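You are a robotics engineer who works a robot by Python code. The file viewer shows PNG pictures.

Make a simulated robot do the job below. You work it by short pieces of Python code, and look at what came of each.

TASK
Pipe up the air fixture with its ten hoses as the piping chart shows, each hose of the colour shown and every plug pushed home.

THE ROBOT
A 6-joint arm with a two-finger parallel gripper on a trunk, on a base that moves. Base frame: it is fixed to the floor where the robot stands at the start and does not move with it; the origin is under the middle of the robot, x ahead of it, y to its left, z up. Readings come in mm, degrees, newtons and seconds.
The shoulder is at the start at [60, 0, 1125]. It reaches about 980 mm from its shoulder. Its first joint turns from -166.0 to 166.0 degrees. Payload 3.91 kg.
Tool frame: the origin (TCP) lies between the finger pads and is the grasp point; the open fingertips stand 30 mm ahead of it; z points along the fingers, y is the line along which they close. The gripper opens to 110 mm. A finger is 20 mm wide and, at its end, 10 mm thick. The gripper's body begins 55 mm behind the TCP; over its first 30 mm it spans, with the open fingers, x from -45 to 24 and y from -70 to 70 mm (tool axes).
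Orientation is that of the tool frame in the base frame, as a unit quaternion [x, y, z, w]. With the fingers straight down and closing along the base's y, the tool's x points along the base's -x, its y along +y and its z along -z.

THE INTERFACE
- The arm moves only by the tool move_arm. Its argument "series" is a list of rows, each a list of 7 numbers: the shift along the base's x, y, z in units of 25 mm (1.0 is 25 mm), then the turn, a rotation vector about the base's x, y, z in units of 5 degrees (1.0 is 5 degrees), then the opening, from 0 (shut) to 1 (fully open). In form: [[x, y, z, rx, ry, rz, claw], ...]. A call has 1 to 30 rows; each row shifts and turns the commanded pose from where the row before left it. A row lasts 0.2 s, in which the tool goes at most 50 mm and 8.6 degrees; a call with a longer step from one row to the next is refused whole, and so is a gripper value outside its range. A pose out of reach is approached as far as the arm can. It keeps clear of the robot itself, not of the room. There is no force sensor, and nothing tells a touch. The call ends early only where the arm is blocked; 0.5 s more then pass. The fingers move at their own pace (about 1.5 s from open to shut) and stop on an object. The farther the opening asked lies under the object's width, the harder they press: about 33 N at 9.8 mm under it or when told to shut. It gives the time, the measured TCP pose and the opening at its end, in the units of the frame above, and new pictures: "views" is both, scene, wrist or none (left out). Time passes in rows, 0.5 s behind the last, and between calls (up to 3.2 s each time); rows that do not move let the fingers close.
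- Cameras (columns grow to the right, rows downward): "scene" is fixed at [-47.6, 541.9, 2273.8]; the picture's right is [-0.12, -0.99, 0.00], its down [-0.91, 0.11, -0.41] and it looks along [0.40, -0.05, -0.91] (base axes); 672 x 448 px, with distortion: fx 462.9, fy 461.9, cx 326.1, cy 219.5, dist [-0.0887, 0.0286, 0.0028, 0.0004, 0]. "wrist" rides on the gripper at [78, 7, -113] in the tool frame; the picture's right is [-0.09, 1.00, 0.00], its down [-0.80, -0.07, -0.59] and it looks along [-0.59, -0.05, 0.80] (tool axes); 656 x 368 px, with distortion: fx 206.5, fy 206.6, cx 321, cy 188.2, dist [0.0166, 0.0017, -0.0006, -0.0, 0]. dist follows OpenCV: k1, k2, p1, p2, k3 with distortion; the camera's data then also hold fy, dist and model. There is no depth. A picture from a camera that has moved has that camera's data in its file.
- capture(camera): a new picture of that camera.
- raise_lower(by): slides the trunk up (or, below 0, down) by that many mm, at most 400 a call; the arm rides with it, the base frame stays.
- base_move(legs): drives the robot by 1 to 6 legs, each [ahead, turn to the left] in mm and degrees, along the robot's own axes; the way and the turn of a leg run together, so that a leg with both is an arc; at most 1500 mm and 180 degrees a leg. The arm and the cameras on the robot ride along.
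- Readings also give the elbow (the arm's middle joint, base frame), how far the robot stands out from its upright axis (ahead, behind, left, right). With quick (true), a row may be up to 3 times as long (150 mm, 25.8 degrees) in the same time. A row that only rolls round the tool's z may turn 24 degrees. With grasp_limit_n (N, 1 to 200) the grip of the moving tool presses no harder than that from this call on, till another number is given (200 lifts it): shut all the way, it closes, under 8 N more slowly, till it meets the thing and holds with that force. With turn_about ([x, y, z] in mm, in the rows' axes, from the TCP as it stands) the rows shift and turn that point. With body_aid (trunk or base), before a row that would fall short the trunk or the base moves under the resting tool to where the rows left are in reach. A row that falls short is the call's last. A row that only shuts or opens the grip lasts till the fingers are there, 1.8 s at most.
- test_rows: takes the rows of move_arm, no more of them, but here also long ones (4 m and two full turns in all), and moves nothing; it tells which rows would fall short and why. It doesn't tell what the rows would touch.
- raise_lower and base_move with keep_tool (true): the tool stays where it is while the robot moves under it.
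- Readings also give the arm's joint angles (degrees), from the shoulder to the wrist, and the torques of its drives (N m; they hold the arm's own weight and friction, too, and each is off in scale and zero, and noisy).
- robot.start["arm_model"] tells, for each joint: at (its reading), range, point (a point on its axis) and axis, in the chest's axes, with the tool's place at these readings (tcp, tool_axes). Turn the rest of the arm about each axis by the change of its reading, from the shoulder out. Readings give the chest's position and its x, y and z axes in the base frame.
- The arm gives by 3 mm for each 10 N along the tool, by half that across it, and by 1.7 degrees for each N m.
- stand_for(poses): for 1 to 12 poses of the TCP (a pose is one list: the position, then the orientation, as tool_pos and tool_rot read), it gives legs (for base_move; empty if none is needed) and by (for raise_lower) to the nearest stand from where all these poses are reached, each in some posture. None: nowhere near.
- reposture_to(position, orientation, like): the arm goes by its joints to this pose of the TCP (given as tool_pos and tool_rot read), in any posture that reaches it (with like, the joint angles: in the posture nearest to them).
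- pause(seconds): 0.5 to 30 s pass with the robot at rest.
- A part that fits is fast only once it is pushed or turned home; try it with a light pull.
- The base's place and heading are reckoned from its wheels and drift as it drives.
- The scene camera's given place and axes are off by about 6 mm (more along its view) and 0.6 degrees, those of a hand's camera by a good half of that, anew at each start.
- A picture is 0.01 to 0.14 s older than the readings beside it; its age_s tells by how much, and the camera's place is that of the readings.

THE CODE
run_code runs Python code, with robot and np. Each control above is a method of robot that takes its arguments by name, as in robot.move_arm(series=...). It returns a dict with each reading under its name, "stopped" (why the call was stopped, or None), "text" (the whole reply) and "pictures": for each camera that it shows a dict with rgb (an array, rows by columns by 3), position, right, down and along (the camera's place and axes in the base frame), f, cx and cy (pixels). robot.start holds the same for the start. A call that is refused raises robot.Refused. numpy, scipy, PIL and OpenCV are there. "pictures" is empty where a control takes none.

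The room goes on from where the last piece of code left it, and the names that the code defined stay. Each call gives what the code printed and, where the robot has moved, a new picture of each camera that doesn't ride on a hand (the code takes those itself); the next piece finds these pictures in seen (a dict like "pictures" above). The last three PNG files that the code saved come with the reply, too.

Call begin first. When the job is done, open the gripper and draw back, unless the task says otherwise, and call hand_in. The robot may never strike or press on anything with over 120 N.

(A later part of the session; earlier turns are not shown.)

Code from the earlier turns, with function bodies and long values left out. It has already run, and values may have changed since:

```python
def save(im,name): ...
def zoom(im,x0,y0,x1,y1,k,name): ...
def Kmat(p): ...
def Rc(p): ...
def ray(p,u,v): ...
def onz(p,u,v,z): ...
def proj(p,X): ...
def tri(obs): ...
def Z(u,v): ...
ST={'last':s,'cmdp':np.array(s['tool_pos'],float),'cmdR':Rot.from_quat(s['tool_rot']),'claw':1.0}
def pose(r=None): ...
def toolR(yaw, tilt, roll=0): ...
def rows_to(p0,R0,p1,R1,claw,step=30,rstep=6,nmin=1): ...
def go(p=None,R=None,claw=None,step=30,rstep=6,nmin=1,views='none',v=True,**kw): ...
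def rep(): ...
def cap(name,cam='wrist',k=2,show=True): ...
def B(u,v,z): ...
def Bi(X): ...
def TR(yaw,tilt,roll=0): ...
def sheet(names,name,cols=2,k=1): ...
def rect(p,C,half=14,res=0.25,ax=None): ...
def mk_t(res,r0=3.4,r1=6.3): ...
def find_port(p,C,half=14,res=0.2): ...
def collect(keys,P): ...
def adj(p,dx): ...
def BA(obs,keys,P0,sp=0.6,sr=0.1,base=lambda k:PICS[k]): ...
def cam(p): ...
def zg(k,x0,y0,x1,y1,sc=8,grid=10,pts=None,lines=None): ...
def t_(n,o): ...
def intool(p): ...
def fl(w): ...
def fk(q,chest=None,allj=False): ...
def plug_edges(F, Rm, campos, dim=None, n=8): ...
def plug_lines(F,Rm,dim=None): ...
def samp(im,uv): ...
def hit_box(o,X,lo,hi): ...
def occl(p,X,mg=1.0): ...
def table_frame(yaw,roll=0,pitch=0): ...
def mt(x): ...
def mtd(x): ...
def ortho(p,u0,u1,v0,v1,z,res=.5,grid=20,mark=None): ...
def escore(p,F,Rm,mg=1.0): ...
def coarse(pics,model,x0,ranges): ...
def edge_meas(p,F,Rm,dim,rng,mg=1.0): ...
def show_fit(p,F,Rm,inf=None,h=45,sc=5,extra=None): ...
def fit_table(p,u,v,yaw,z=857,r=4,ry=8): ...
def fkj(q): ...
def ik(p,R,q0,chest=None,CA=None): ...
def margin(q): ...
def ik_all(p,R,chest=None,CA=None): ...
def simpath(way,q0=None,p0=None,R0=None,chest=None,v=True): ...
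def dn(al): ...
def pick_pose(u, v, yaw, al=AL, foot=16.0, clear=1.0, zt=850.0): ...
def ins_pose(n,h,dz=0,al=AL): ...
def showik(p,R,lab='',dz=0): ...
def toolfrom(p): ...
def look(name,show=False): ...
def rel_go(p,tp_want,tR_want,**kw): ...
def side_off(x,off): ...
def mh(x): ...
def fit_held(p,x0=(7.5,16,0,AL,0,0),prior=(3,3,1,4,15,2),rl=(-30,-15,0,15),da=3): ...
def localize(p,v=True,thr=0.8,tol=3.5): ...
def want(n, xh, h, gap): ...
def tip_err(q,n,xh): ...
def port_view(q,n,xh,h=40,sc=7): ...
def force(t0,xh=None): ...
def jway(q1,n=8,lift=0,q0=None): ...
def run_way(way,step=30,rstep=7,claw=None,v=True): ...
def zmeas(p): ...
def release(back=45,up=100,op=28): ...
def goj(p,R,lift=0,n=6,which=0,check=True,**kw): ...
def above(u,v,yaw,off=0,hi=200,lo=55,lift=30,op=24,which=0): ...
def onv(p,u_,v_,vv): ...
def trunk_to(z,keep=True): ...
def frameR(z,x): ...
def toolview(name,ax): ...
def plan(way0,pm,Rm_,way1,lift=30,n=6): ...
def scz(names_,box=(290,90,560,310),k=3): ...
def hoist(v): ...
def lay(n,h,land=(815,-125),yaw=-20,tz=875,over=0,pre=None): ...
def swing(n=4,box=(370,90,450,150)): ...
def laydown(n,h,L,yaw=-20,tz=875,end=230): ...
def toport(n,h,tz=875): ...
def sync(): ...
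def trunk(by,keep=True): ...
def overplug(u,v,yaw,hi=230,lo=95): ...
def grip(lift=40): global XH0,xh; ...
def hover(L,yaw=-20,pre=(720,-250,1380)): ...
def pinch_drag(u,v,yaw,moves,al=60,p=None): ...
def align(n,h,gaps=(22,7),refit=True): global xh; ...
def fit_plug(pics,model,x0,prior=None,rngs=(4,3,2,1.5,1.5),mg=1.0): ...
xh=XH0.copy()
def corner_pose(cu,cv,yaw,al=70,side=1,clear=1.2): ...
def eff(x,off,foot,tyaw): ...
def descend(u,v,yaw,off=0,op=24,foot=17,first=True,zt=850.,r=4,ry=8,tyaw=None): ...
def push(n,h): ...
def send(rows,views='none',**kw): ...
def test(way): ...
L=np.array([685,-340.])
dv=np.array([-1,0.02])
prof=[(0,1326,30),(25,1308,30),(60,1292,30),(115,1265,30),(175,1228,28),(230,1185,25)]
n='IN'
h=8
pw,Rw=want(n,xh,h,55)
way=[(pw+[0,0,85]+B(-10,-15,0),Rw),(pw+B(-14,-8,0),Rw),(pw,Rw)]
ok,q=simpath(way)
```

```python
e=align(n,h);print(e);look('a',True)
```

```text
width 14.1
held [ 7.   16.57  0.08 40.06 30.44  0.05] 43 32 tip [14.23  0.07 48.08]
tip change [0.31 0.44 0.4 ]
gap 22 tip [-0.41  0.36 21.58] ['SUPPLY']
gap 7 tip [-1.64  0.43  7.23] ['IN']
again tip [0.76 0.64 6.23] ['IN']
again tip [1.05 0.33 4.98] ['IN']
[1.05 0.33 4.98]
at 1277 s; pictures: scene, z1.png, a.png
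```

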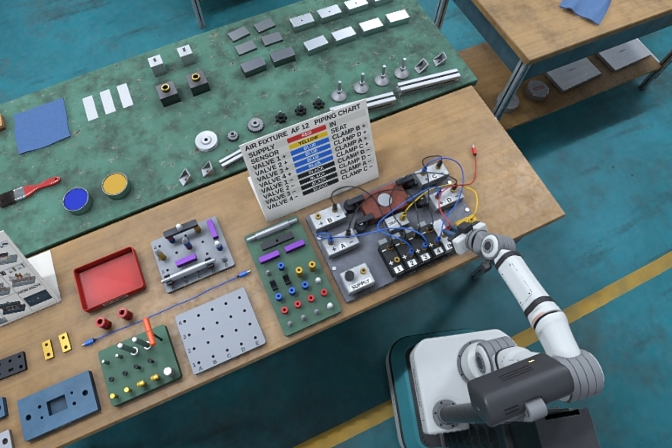

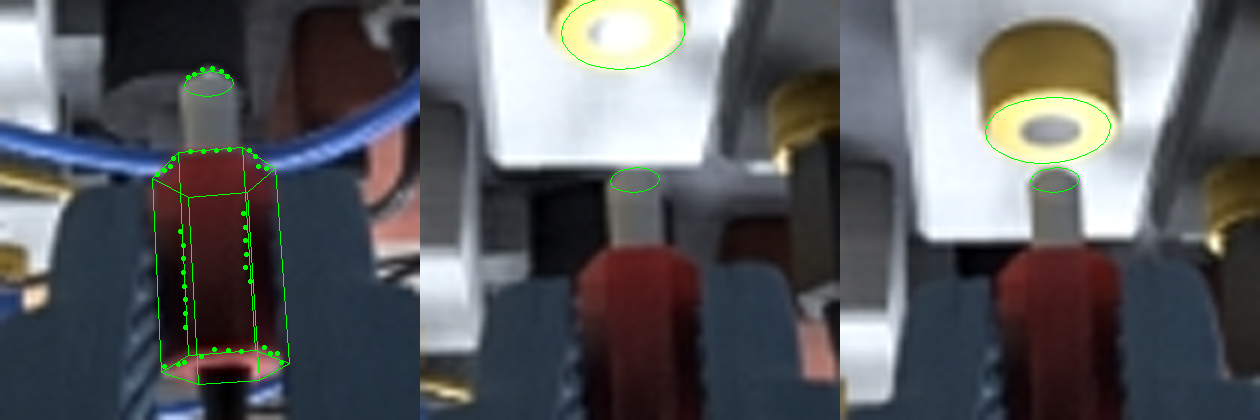

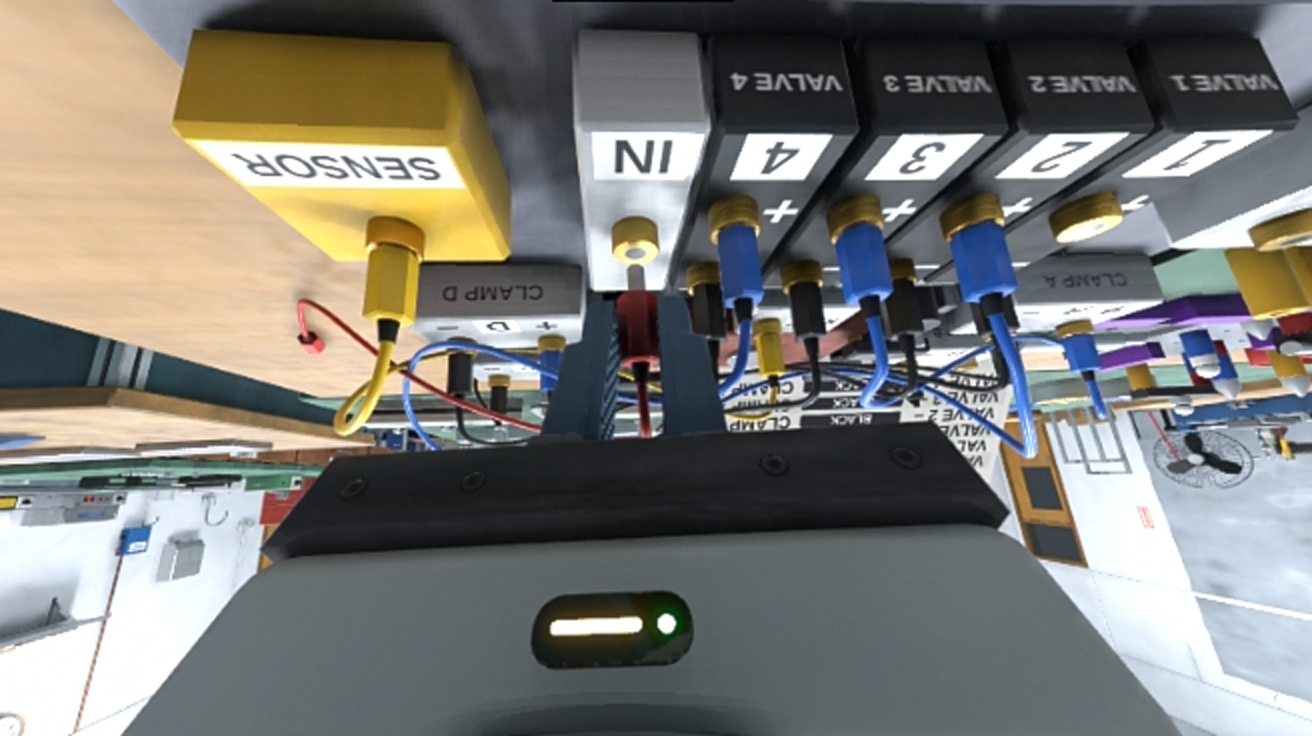

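```python
ok=push(n,h);print(ok)
if ok:
    release(back=40,up=100,op=25)
    look('a',True)
```

```text
cmd -4.5 tip [-0.63 -0.6  -2.75] F [0.02 3.14 2.36] w 14.1 0
cmd -20.5 tip [  0.1   -1.31 -13.19] F [ 1.27  3.99 14.19] w 14.1 1
cmd -10.8 tip [  0.49  -0.58 -13.61] F [ 0.43  2.3  -4.96] w 14.1 1
cmd -17.3 tip [  0.4   -0.59 -13.3 ] F [1.2  4.01 8.11] w 14.1 1
LATCHED
True
STOPPED/SHORT time: 1285.7
tool_pos: [416.3, 69.5, 1002.8]
tool_rot: [-0.209, 0.917, 0.075, 0.331]
width: 24.4
joint angles: [-3.0, -23.8, 0.0, 131.5, 24.0, 37.3, -37.4]
joint torques: [-1.27, -1.47, -0.56, -8.42, 0.23, -0.77, 0.11]
elbow: [-65.1, -3.9, 1236.2]
out of reach, approached as far as the arm can: row 2 (row 2: the arm would meet the robot's body; short by 14.0 mm and 0.0 degrees)
joints allow a turn about the tool's z of: [210.0, -130.0]
trunk travel left (down, up): [-278.0, 332.0]
robot x, y, heading: [-3.7, -2.5, 0.2]
stands out: [448.0, 260.0, 263.0, 263.0]
chest position: [0.4, -1.0, 855.5]
chest axes: [[1.0, 0.0001, 0.0001], [-0.0001, 1.0, 0.0], [-0.0001, 0.0, 1.0]]
Traceback (most recent call last):
  File "code128", line 3, in <module>
    release(back=40,up=100,op=25)
    ~~~~~~~^^^^^^^^^^^^^^^^^^^^^^
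  File "code29", line 33, in release
    if up: go(ST['cmdp']+[0,0,up],step=20,v=False)
           ~~^^^^^^^^^^^^^^^^^^^^^^^^^^^^^^^^^^^^^
  File "code4", line 25, in go
    r=send(rows_to(ST['cmdp'],ST['cmdR'],p,R,claw,step,rstep,nmin),views,**kw)
  File "code90", line 13, in send
    print('STOPPED/SHORT',r['text']); sync(); raise RuntimeError('stopped')
                                              ^^^^^^^^^^^^^^^^^^^^^^^^^^^^^
RuntimeError: stopped
at 1286 s; pictures: scene, z2.png, r1.png
```

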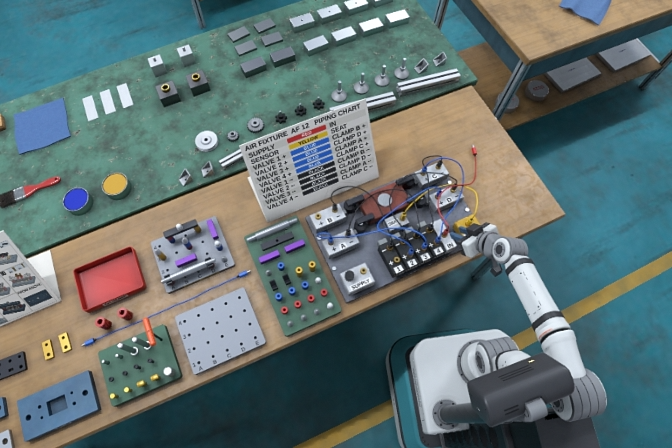

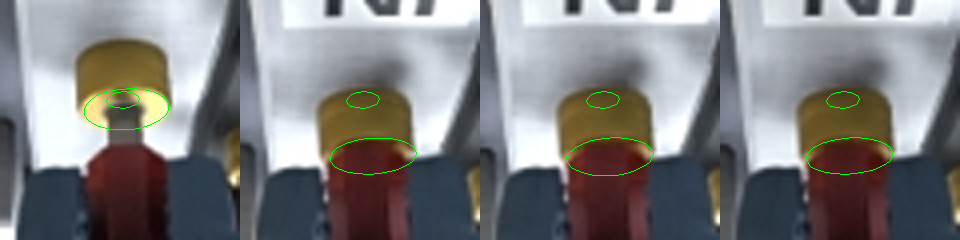

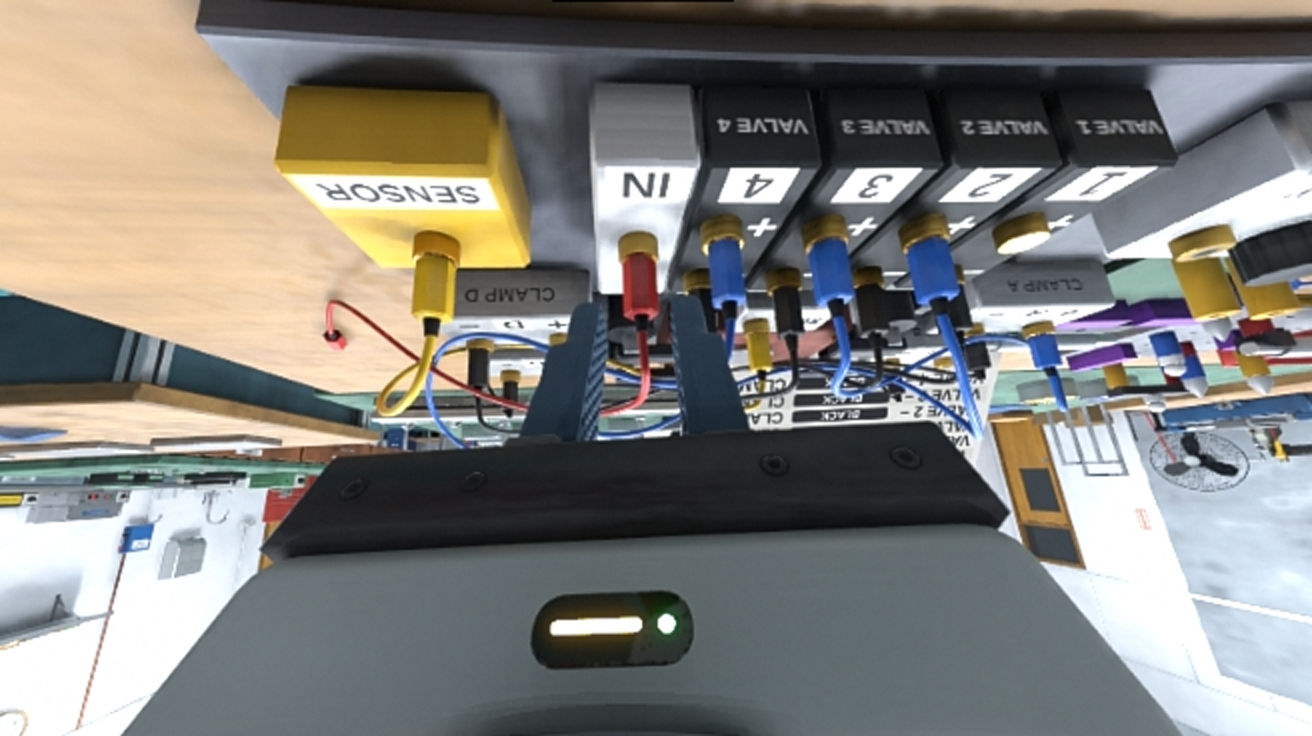

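```python
trunk_to(1125,False)
S=seen['scene'];print(Bi(onz(S,474,148,857)))
goj(B(660,-300,1150),TR(-10,0),lift=0,v=False)
p=look('a',True);save(ortho(p,560,880,-480,-100,857,.4,grid=20),'z.png')
```

```text
t 1289.6 p [ 414.6   69.7 1269.9] err [0. 0. 0.] rerr [0. 0. 0.] w 24.4 q [-3.0, -23.9, 0.0, 131.0, 23.7, 37.9, -37.1] chest [0.3, 1.2, 1120.1]
[ 733.6  -338.21  857.  ]
[[470.0, -87.0, 1281.0], [522.0, -123.0, 1278.0], [569.0, -164.0, 1262.0], [609.0, -208.0, 1235.0], [640.0, -254.0, 1197.0], [660.0, -300.0, 1150.0]]
at 1294 s; pictures: scene, a.png, z.png
```

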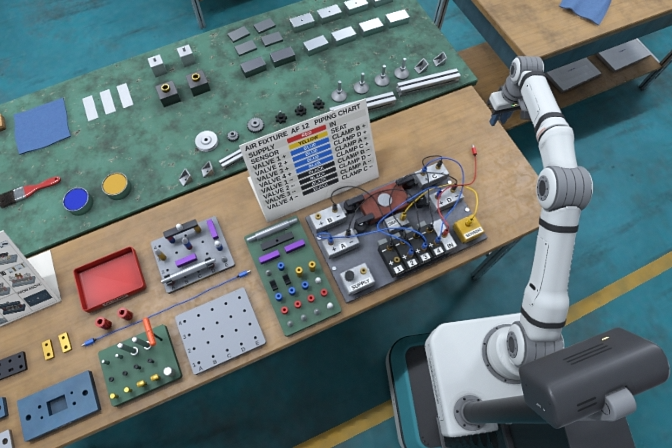

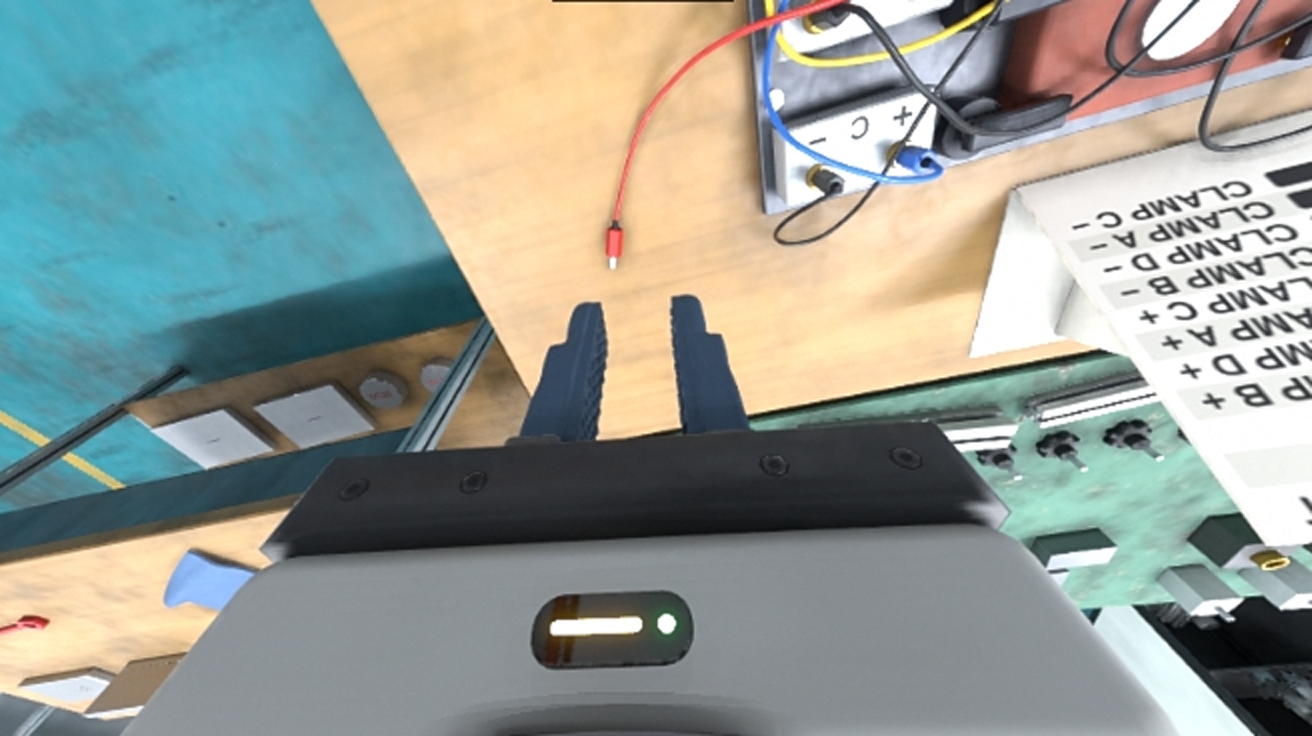

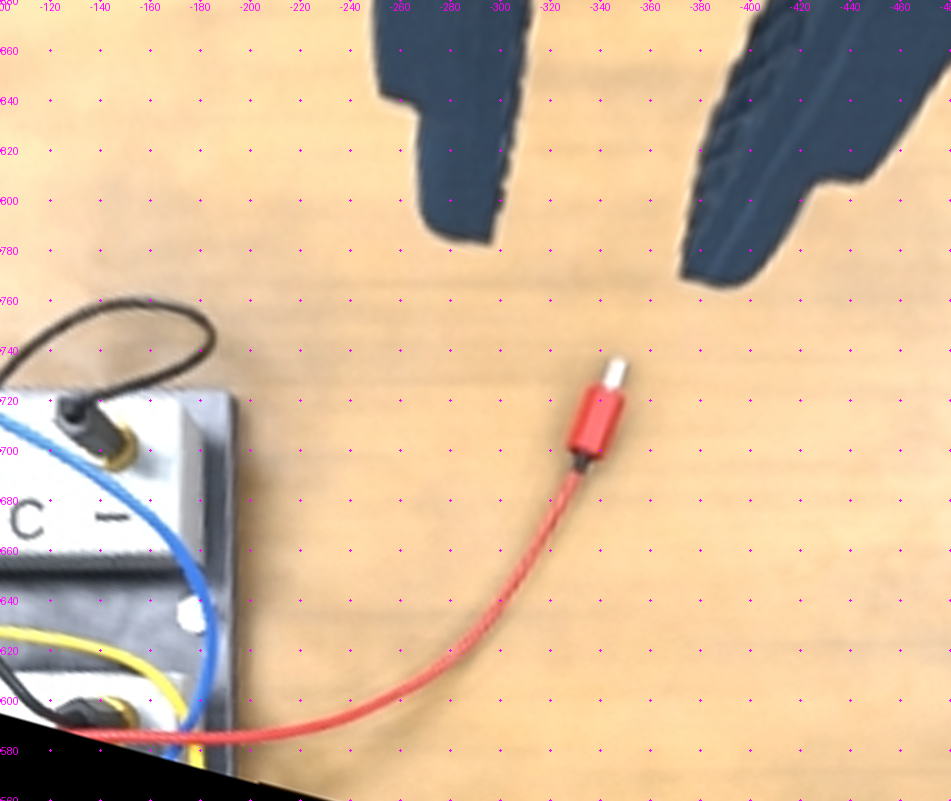

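```python
for dz in (0,-100,-200,-270):
    for yw in (-19,):
        pp,pR=pick_pose(725,-343,yw);showik(pp,pR,'dz%d yaw%d'%(dz,yw),dz);showik(pp+[0,0,150],pR,'   hi',dz)
```

```text
dz0 yaw-19 [([11, 55, 97, 161, 23, 11], 2), ([11, 55, 97, -19, -23, -169], 3)]
   hi [([11, 39, 99, 136, 10, 37], 27), ([11, 39, 99, -44, -10, -143], 29)]
dz-100 yaw-19 [([11, 44, 100, 150, 15, 23], 13), ([11, 44, 100, -30, -15, -157], 14)]
   hi [([11, 30, 96, 59, 8, 115], 51), ([11, 30, 96, -121, -8, -65], 43)]
dz-200 yaw-19 [([11, 34, 98, 104, 7, 70], 49), ([11, 34, 98, -76, -7, -110], 49)]
   hi [([11, 24, 88, 23, 19, 152], 19), ([11, 24, 88, -157, -19, -28], 6)]
dz-270 yaw-19 [([11, 29, 95, 47, 10, 128], 44), ([11, 29, 95, -133, -10, -52], 30)]
   hi [([11, 22, 81, 15, 28, 160], 11), ([11, 22, 81, -165, -28, -20], 0)]
at 1294 s; pictures: none, as the robot has not moved
```

```python
for dz in (0,-100,-200,-270):
    pp,pR=pick_pose(725,-343,-8);showik(pp,pR,'dz%d'%(dz),dz);showik(pp+[0,0,55],pR,'   lo',dz);showik(pp+[0,0,200],pR,'   hi',dz)
```

```text
dz0 [([14, 56, 95, 134, 25, 28], 30), ([14, 56, 95, -46, -25, -152], 19)]
   lo [([14, 50, 97, 126, 23, 36], 38), ([14, 50, 97, -54, -23, -144], 28)]
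   hi [([14, 35, 96, 86, 18, 79], 51), ([14, 35, 96, -94, -18, -101], 51)]
dz-100 [([14, 45, 97, 117, 20, 46], 47), ([14, 45, 97, -63, -20, -134], 37)]
   lo [([14, 39, 97, 101, 18, 62], 50), ([14, 39, 97, -79, -18, -118], 50)]
   hi [([14, 28, 90, 54, 23, 112], 56), ([14, 28, 90, -126, -23, -68], 37)]
dz-200 [([14, 35, 96, 86, 18, 79], 51), ([14, 35, 96, -94, -18, -101], 51)]
   lo [([14, 31, 93, 67, 20, 99], 53), ([14, 31, 93, -113, -20, -81], 50)]
   hi [([14, 24, 81, 35, 33, 133], 38), ([14, 24, 81, -145, -33, -47], 19)]
dz-270 [([14, 30, 92, 62, 21, 104], 54), ([14, 30, 92, -118, -21, -76], 46)]
   lo [([14, 27, 88, 48, 25, 119], 53), ([14, 27, 88, -132, -25, -61], 32)]
   hi [([14, 23, 71, 28, 41, 142], 29), ([14, 23, 71, -152, -41, -38], 12)]
at 1294 s; pictures: none, as the robot has not moved
```

```python
u_,v_,_=eff([725,-343,857,-19],0,17,-8)
pp,pR=pick_pose(u_,v_,-8)
goj(pp+[0,0,230],pR,lift=0,claw=27/110,v=False);go(pp+[0,0,55],pR,step=15)
x,f=descend(725,-343,-19,op=27,tyaw=-8,r=5)
```

```text
[[682.0, -277.0, 1137.0], [702.0, -266.0, 1131.0], [716.0, -266.0, 1129.0], [722.0, -280.0, 1128.0], [716.0, -305.0, 1122.0], [694.0, -335.0, 1108.0]]
t 1302.8 p [ 764.1 -109.2  935.4] err [0.84 0.7  2.38] rerr [0.06 0.01 0.31] w 26.6 q [13.9, 49.2, 0.0, 96.8, 125.7, 22.3, 36.4] chest [0.6, 0.0, 1119.5]
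fit [ 722.5  -343.21  857.    -21.32] 77 72
fit [ 721.7  -342.68  857.    -20.28] 76 70
fit [ 722.17 -343.25  857.    -20.72] 75 71
left to go [ 0.96 -0.6  -1.44]
touch F [-1.35  0.56  2.54] over bench 0.5
touch F [-0.81  1.06  5.39] over bench 0.4
at 1306 s; pictures: scene, z.png
```

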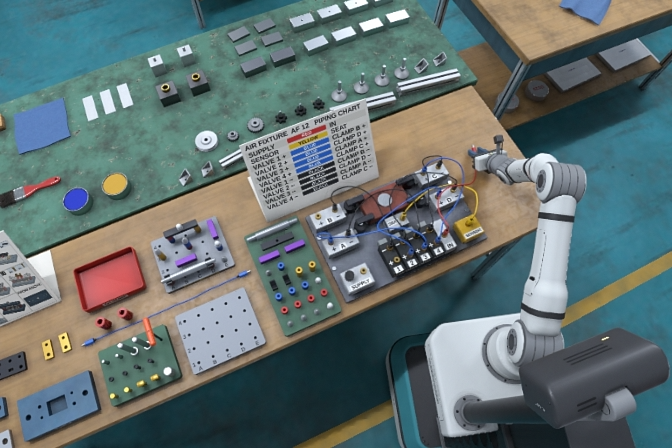

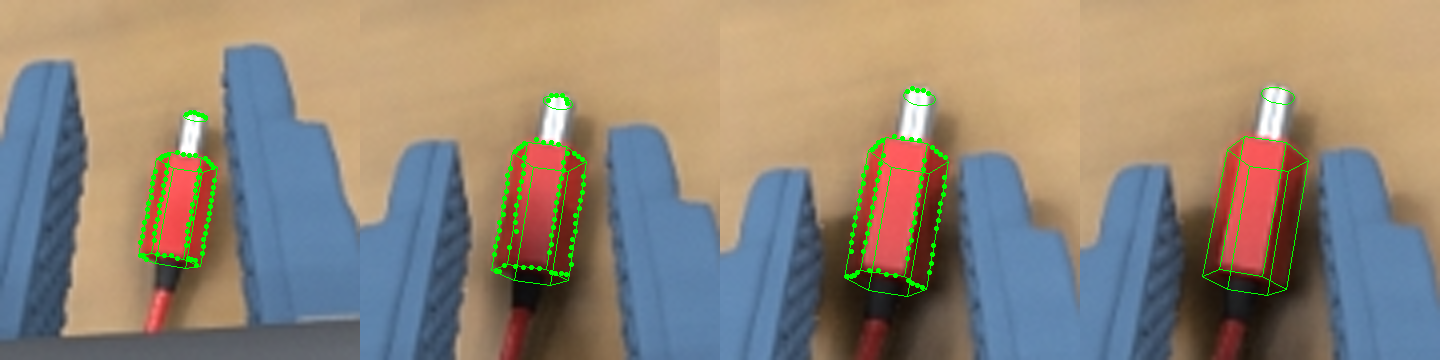

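```python
grip();sync();print(xh)
n='SUPPLY';h=0
way=[(B(690,-320,1000),TR(175,-48)),(B(680,-260,1130),TR(182,-30)),(B(685,-120,1195),TR(215,-10)),(B(630,30,1205),TR(265,10)),(B(535,150,1185),TR(320,25)),(B(465,215,1140),TR(355,35))]
ok,q=simpath(way);print(ok);test(way)
for dz in (0,-120,-220): showik(*want(n,xh,h,-20),'',dz)
```

```text
width 14.6
held [ 7.09 19.41  0.04 40.1  28.77 -0.15] 55 47 sd [0.24 0.14 0.11 0.27 1.02 0.39] tip [16.13  0.08 50.19]
[ 7.09 19.41  0.04 40.1  28.77 -0.15]
  q [ 13  41   0  98 104  19  58] margin 40 err 0.0 jump 8 min|q6| 19
  q [  8  30   0  88  22  37 138] margin 34 err 0.0 jump 17 min|q6| 18
  q [ -6  32   0  71   8  71 131] margin 34 err 0.0 jump 4 min|q6| 40
  q [-26  27   0  77 -10  78 106] margin 37 err 0.0 jump 2 min|q6| 71
  q [-46  12   0 104 -28  57  83] margin 38 err 0.0 jump 2 min|q6| 57
  q [-58   5   0 125 -48  33  82] margin 22 err 0.0 jump 3 min|q6| 33
True
every row is in reach
 [([-63, 30, 135, -118, 31, 160], 11), ([-63, 30, 135, 62, -31, -20], 11)]
 [([-63, 12, 133, -82, 28, 120], 13), ([-63, 12, 133, 98, -28, -60], 13)]
 [([-63, 2, 127, -55, 34, 88], 20), ([-63, 2, 127, 125, -34, -92], 20)]
at 1309 s; pictures: scene, z2.png
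```

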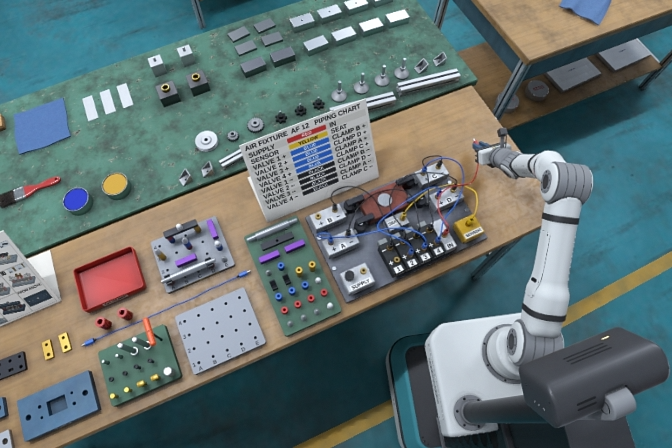

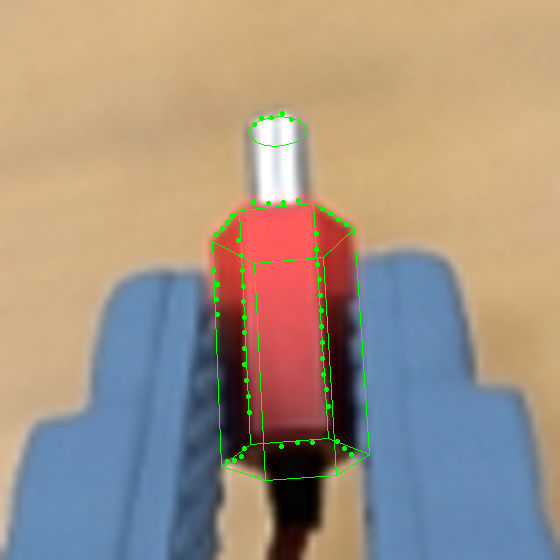

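```python
run_way(way[:2],step=8,rstep=2.5,v=False);run_way(way[2:4],step=10,rstep=4,v=False);cap('sc1','scene',show=False)
run_way(way[4:],step=10,rstep=4)
trunk_to(880)
h=15
pw,Rw=want(n,xh,h,75);ok,q=simpath([(pw,Rw),want(n,xh,h,-22)]);test([(pw,Rw),want(n,xh,h,-22)]);assert ok
run_way([(pw,Rw)],step=8,rstep=3)
p=look('a',True);save(np.hstack([ortho(p,410,520,200,330,z,.25,grid=10) for z in (913,935)]),'z.png')
```

```text
t 1328.5 p [ 377.8  345.8 1141.7] err [-0.48  0.33  1.7 ] rerr [0.43 0.29 0.07] w 14.6 q [-57.4, 4.5, 0.0, 125.1, -47.0, 33.0, 81.2] chest [-0.3, -1.4, 1120.2]
t 1332.6 p [ 378.1  346.  1142.2] err [0. 0. 0.] rerr [0. 0. 0.] w 14.6 q [-57.6, -4.5, 0.0, 96.5, -26.8, 63.8, 51.8] chest [0.4, -0.2, 883.4]
  q [-58  -9   0 119 -28  36  43] margin 28 err 0.0 jump 6 min|q6| 36
  q [-58  -3   0 129 -45  23  63] margin 18 err 0.0 jump 7 min|q6| 23
every row is in reach
t 1335.9 p [ 351.4  357.9 1036.4] err [ 0.75  0.2  -0.39] rerr [-0.28  0.19  0.08] w 14.6 q [-57.9, -8.6, 0.0, 118.6, -27.7, 36.3, 42.8] chest [0.4, -0.2, 883.5]
at 1336 s; pictures: scene, a.png, z.png
```

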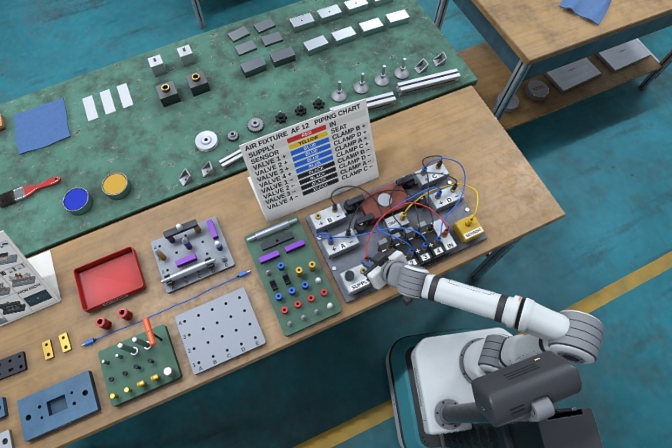

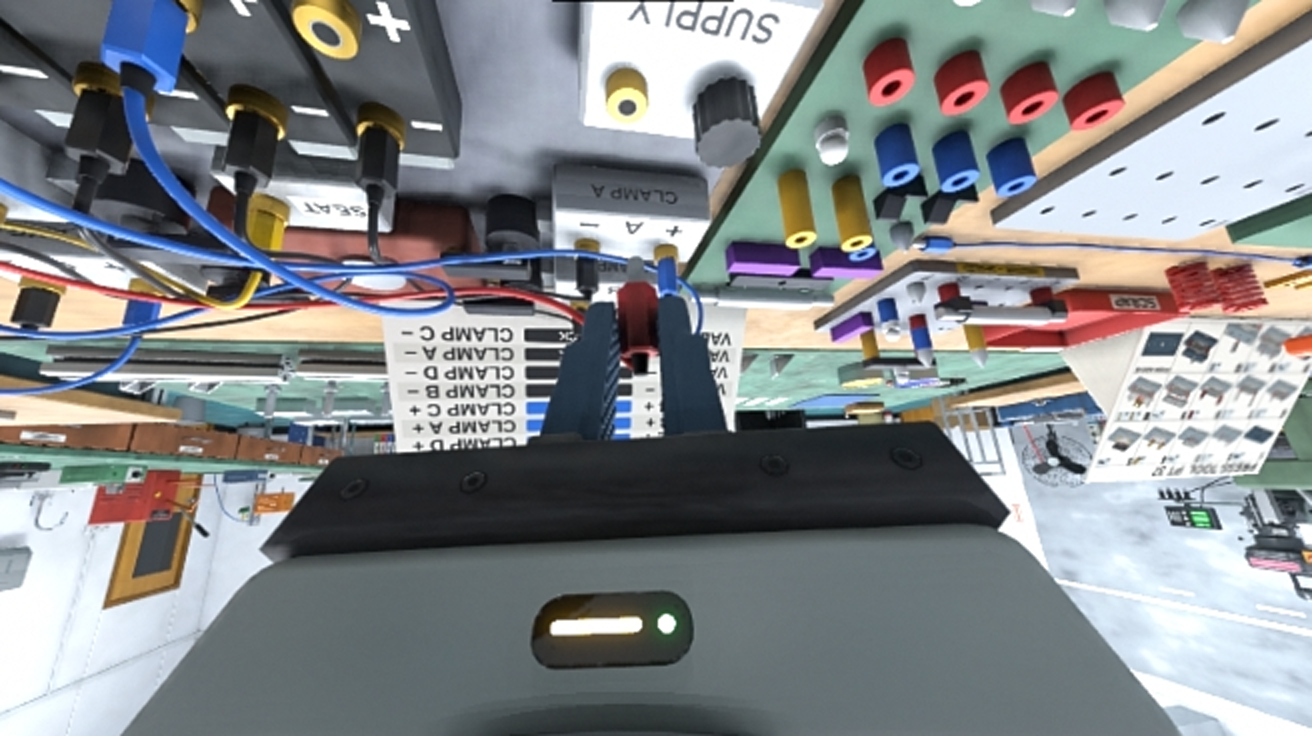

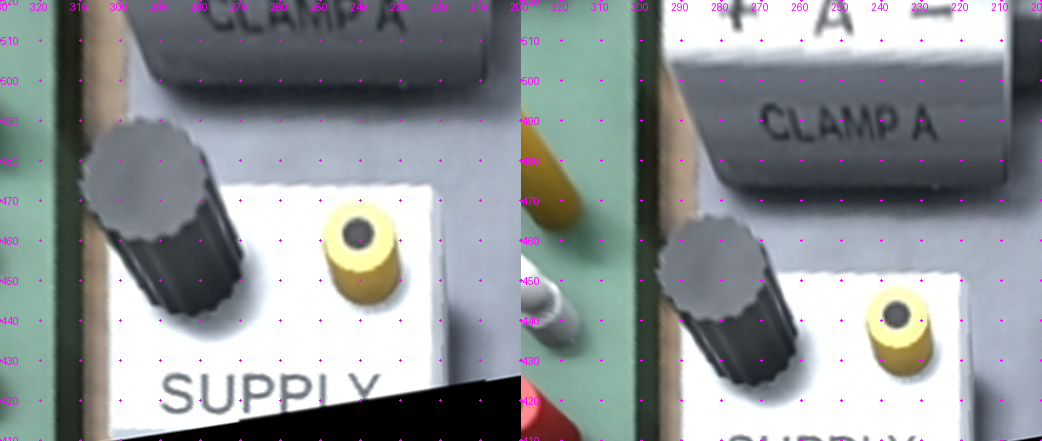

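```python
go(*want(n,xh,h,50),step=8,v=False)
e=align(n,h);print(e);look('a',True)
```

```text
width 14.6
held [ 7.01 19.51  0.19 40.07 28.25 -0.16] 47 40 tip [16.13  0.23 50.33]
tip change [-0.    0.15  0.14]
gap 22 tip [-0.41 -0.16 22.94] []
gap 7 tip [-0.36  1.79  5.47] []
again tip [1.07 0.12 6.59] []
again tip [ 0.47 -0.43  4.67] []
[ 0.47 -0.43  4.67]
at 1341 s; pictures: scene, z1.png, a.png
```

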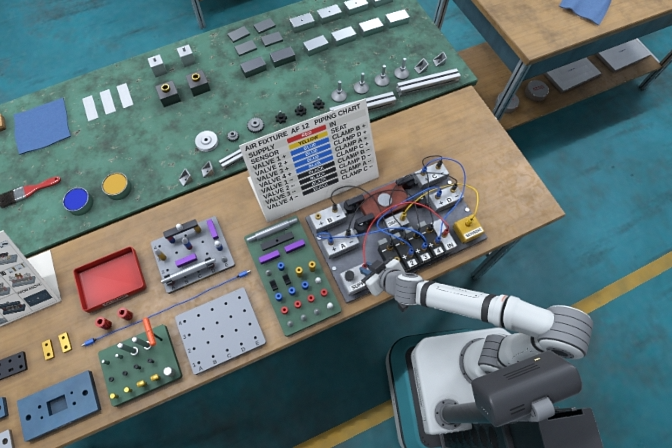

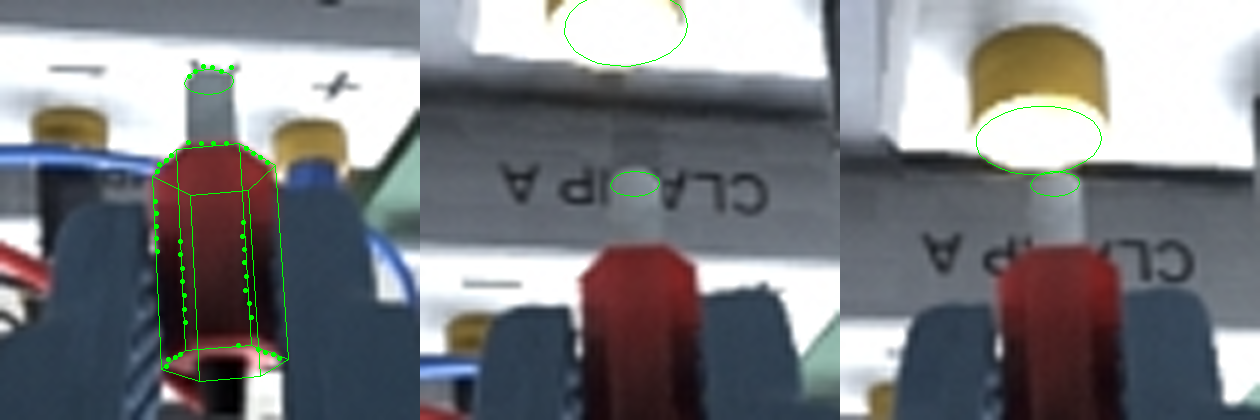

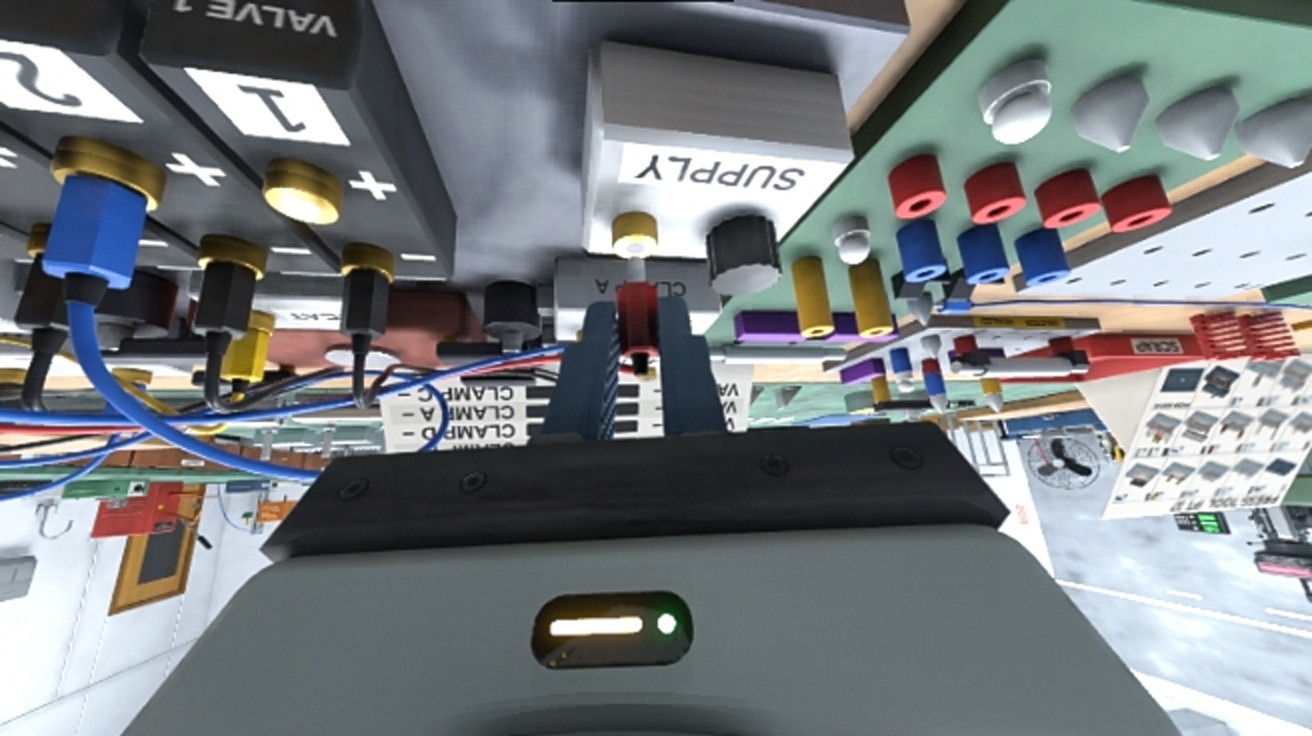

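```python
q=localize(look('al'),True);print(tip_err(q,n,xh));save(np.hstack([port_view(q,n,xh,30,10),port_view(ST['q'],n,xh,30,10)]),'z1.png')
```

```text
loc [] shift [-0.34 -0.19  0.24] res px []
[ 0.47 -0.43  4.67]
at 1341 s; pictures: z1.png
```

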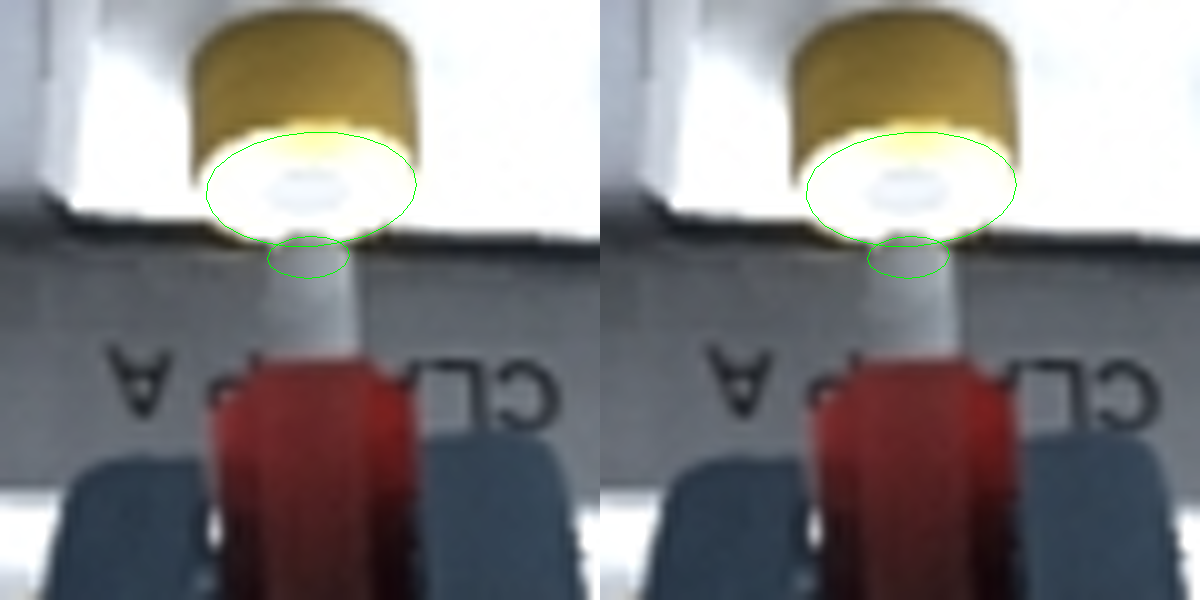

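```python
ok=push(n,h);print(ok)
if ok:
    release(back=40,up=100,op=25)
    look('a',True)
```

```text
cmd -4.5 tip [-0.87 -0.69 -3.3 ] F [ 1.46 -0.3   2.15] w 14.6 0
cmd -20.5 tip [ -1.09   0.02 -12.8 ] F [ 2.05  1.38 15.37] w 14.6 1
cmd -10.8 tip [ -0.55  -0.64 -12.96] F [ 1.99  2.99 -2.25] w 14.6 1
cmd -9.3 tip [ -0.77  -0.51 -13.09] F [ 2.49  0.59 -7.38] w 14.6 1
cmd -17.3 tip [ -0.43  -0.42 -13.06] F [ 1.89 -0.18  8.57] w 14.6 1
LATCHED
True
at 1351 s; pictures: scene, z2.png, r1.png, a.png
```

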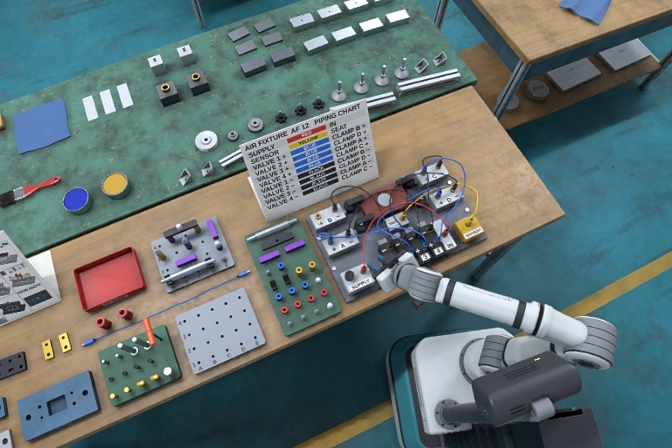

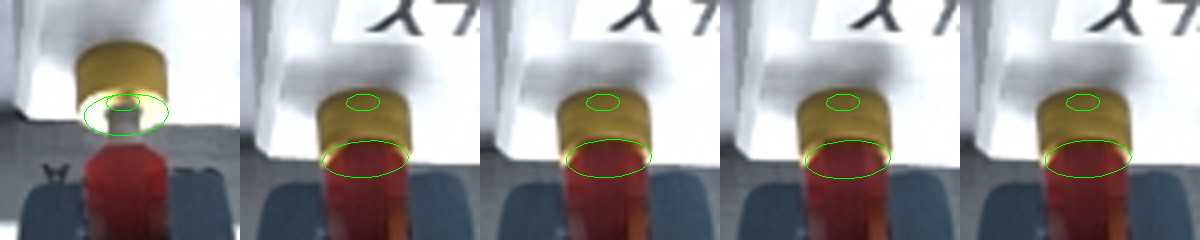

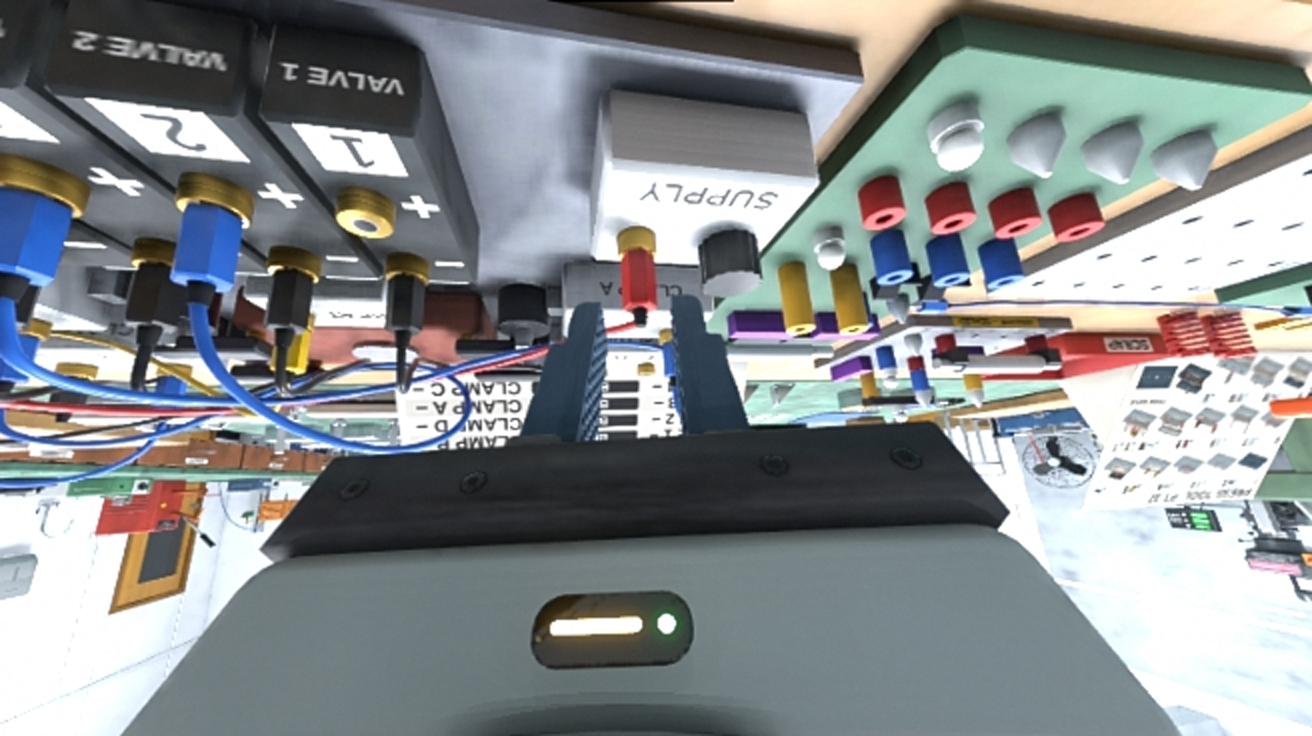

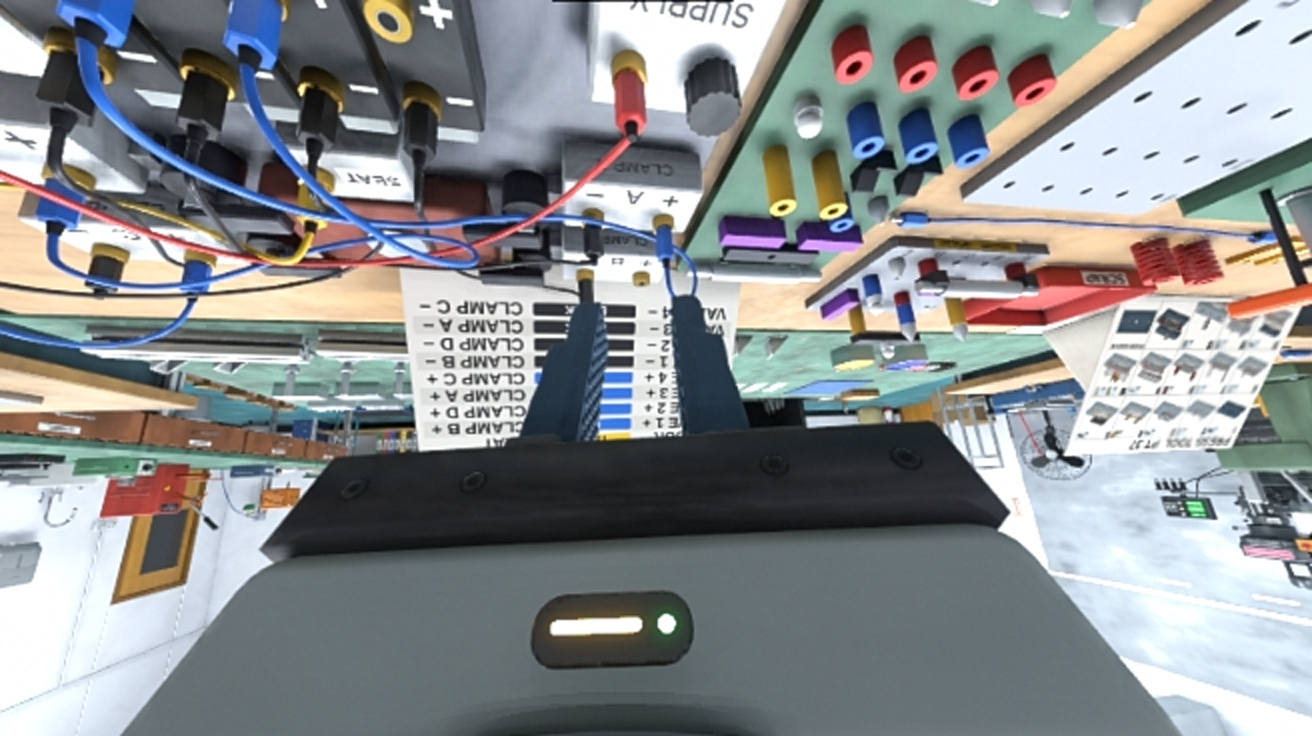

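```python
trunk_to(1125,False)
goj(B(540,230,1130),TR(10,-10),v=False);pa=look('refA',True);localize(pa)
goj(B(560,480,1130),TR(20,-10),v=False);pb=look('refB',True)
p_=B(150,520,1250);R_=TR(90,-10);showik(p_,R_)
goj(p_,R_,v=False);look('f1',True)
```

```text
t 1354.0 p [ 328.1  343.4 1321.1] err [0. 0. 0.] rerr [0. 0. 0.] w 24.5 q [-60.1, -13.4, 0.0, 115.9, -25.4, 43.8, 40.8] chest [-1.1, -1.0, 1124.4]
[[440.0, 231.0, 1296.0], [465.0, 233.0, 1266.0], [487.0, 234.0, 1234.0], [507.0, 234.0, 1201.0], [524.0, 233.0, 1166.0], [540.0, 230.0, 1130.0]]
loc [('1+', 0.98)] shift [ 0.2  -0.36  0.06] res px [-0.02  0.01]
[[561.0, 275.0, 1137.0], [576.0, 320.0, 1140.0], [583.0, 364.0, 1141.0], [583.0, 406.0, 1140.0], [575.0, 445.0, 1136.0], [560.0, 480.0, 1130.0]]
 [([-98, 26, 72, -2, 92, -9], 23), ([-98, 26, 72, 178, -92, 171], -14)]
[[492.0, 514.0, 1158.0], [423.0, 539.0, 1182.0], [352.0, 551.0, 1203.0], [282.0, 552.0, 1222.0], [214.0, 541.0, 1238.0], [150.0, 520.0, 1250.0]]
at 1364 s; pictures: scene, refA.png, refB.png, f1.png
```

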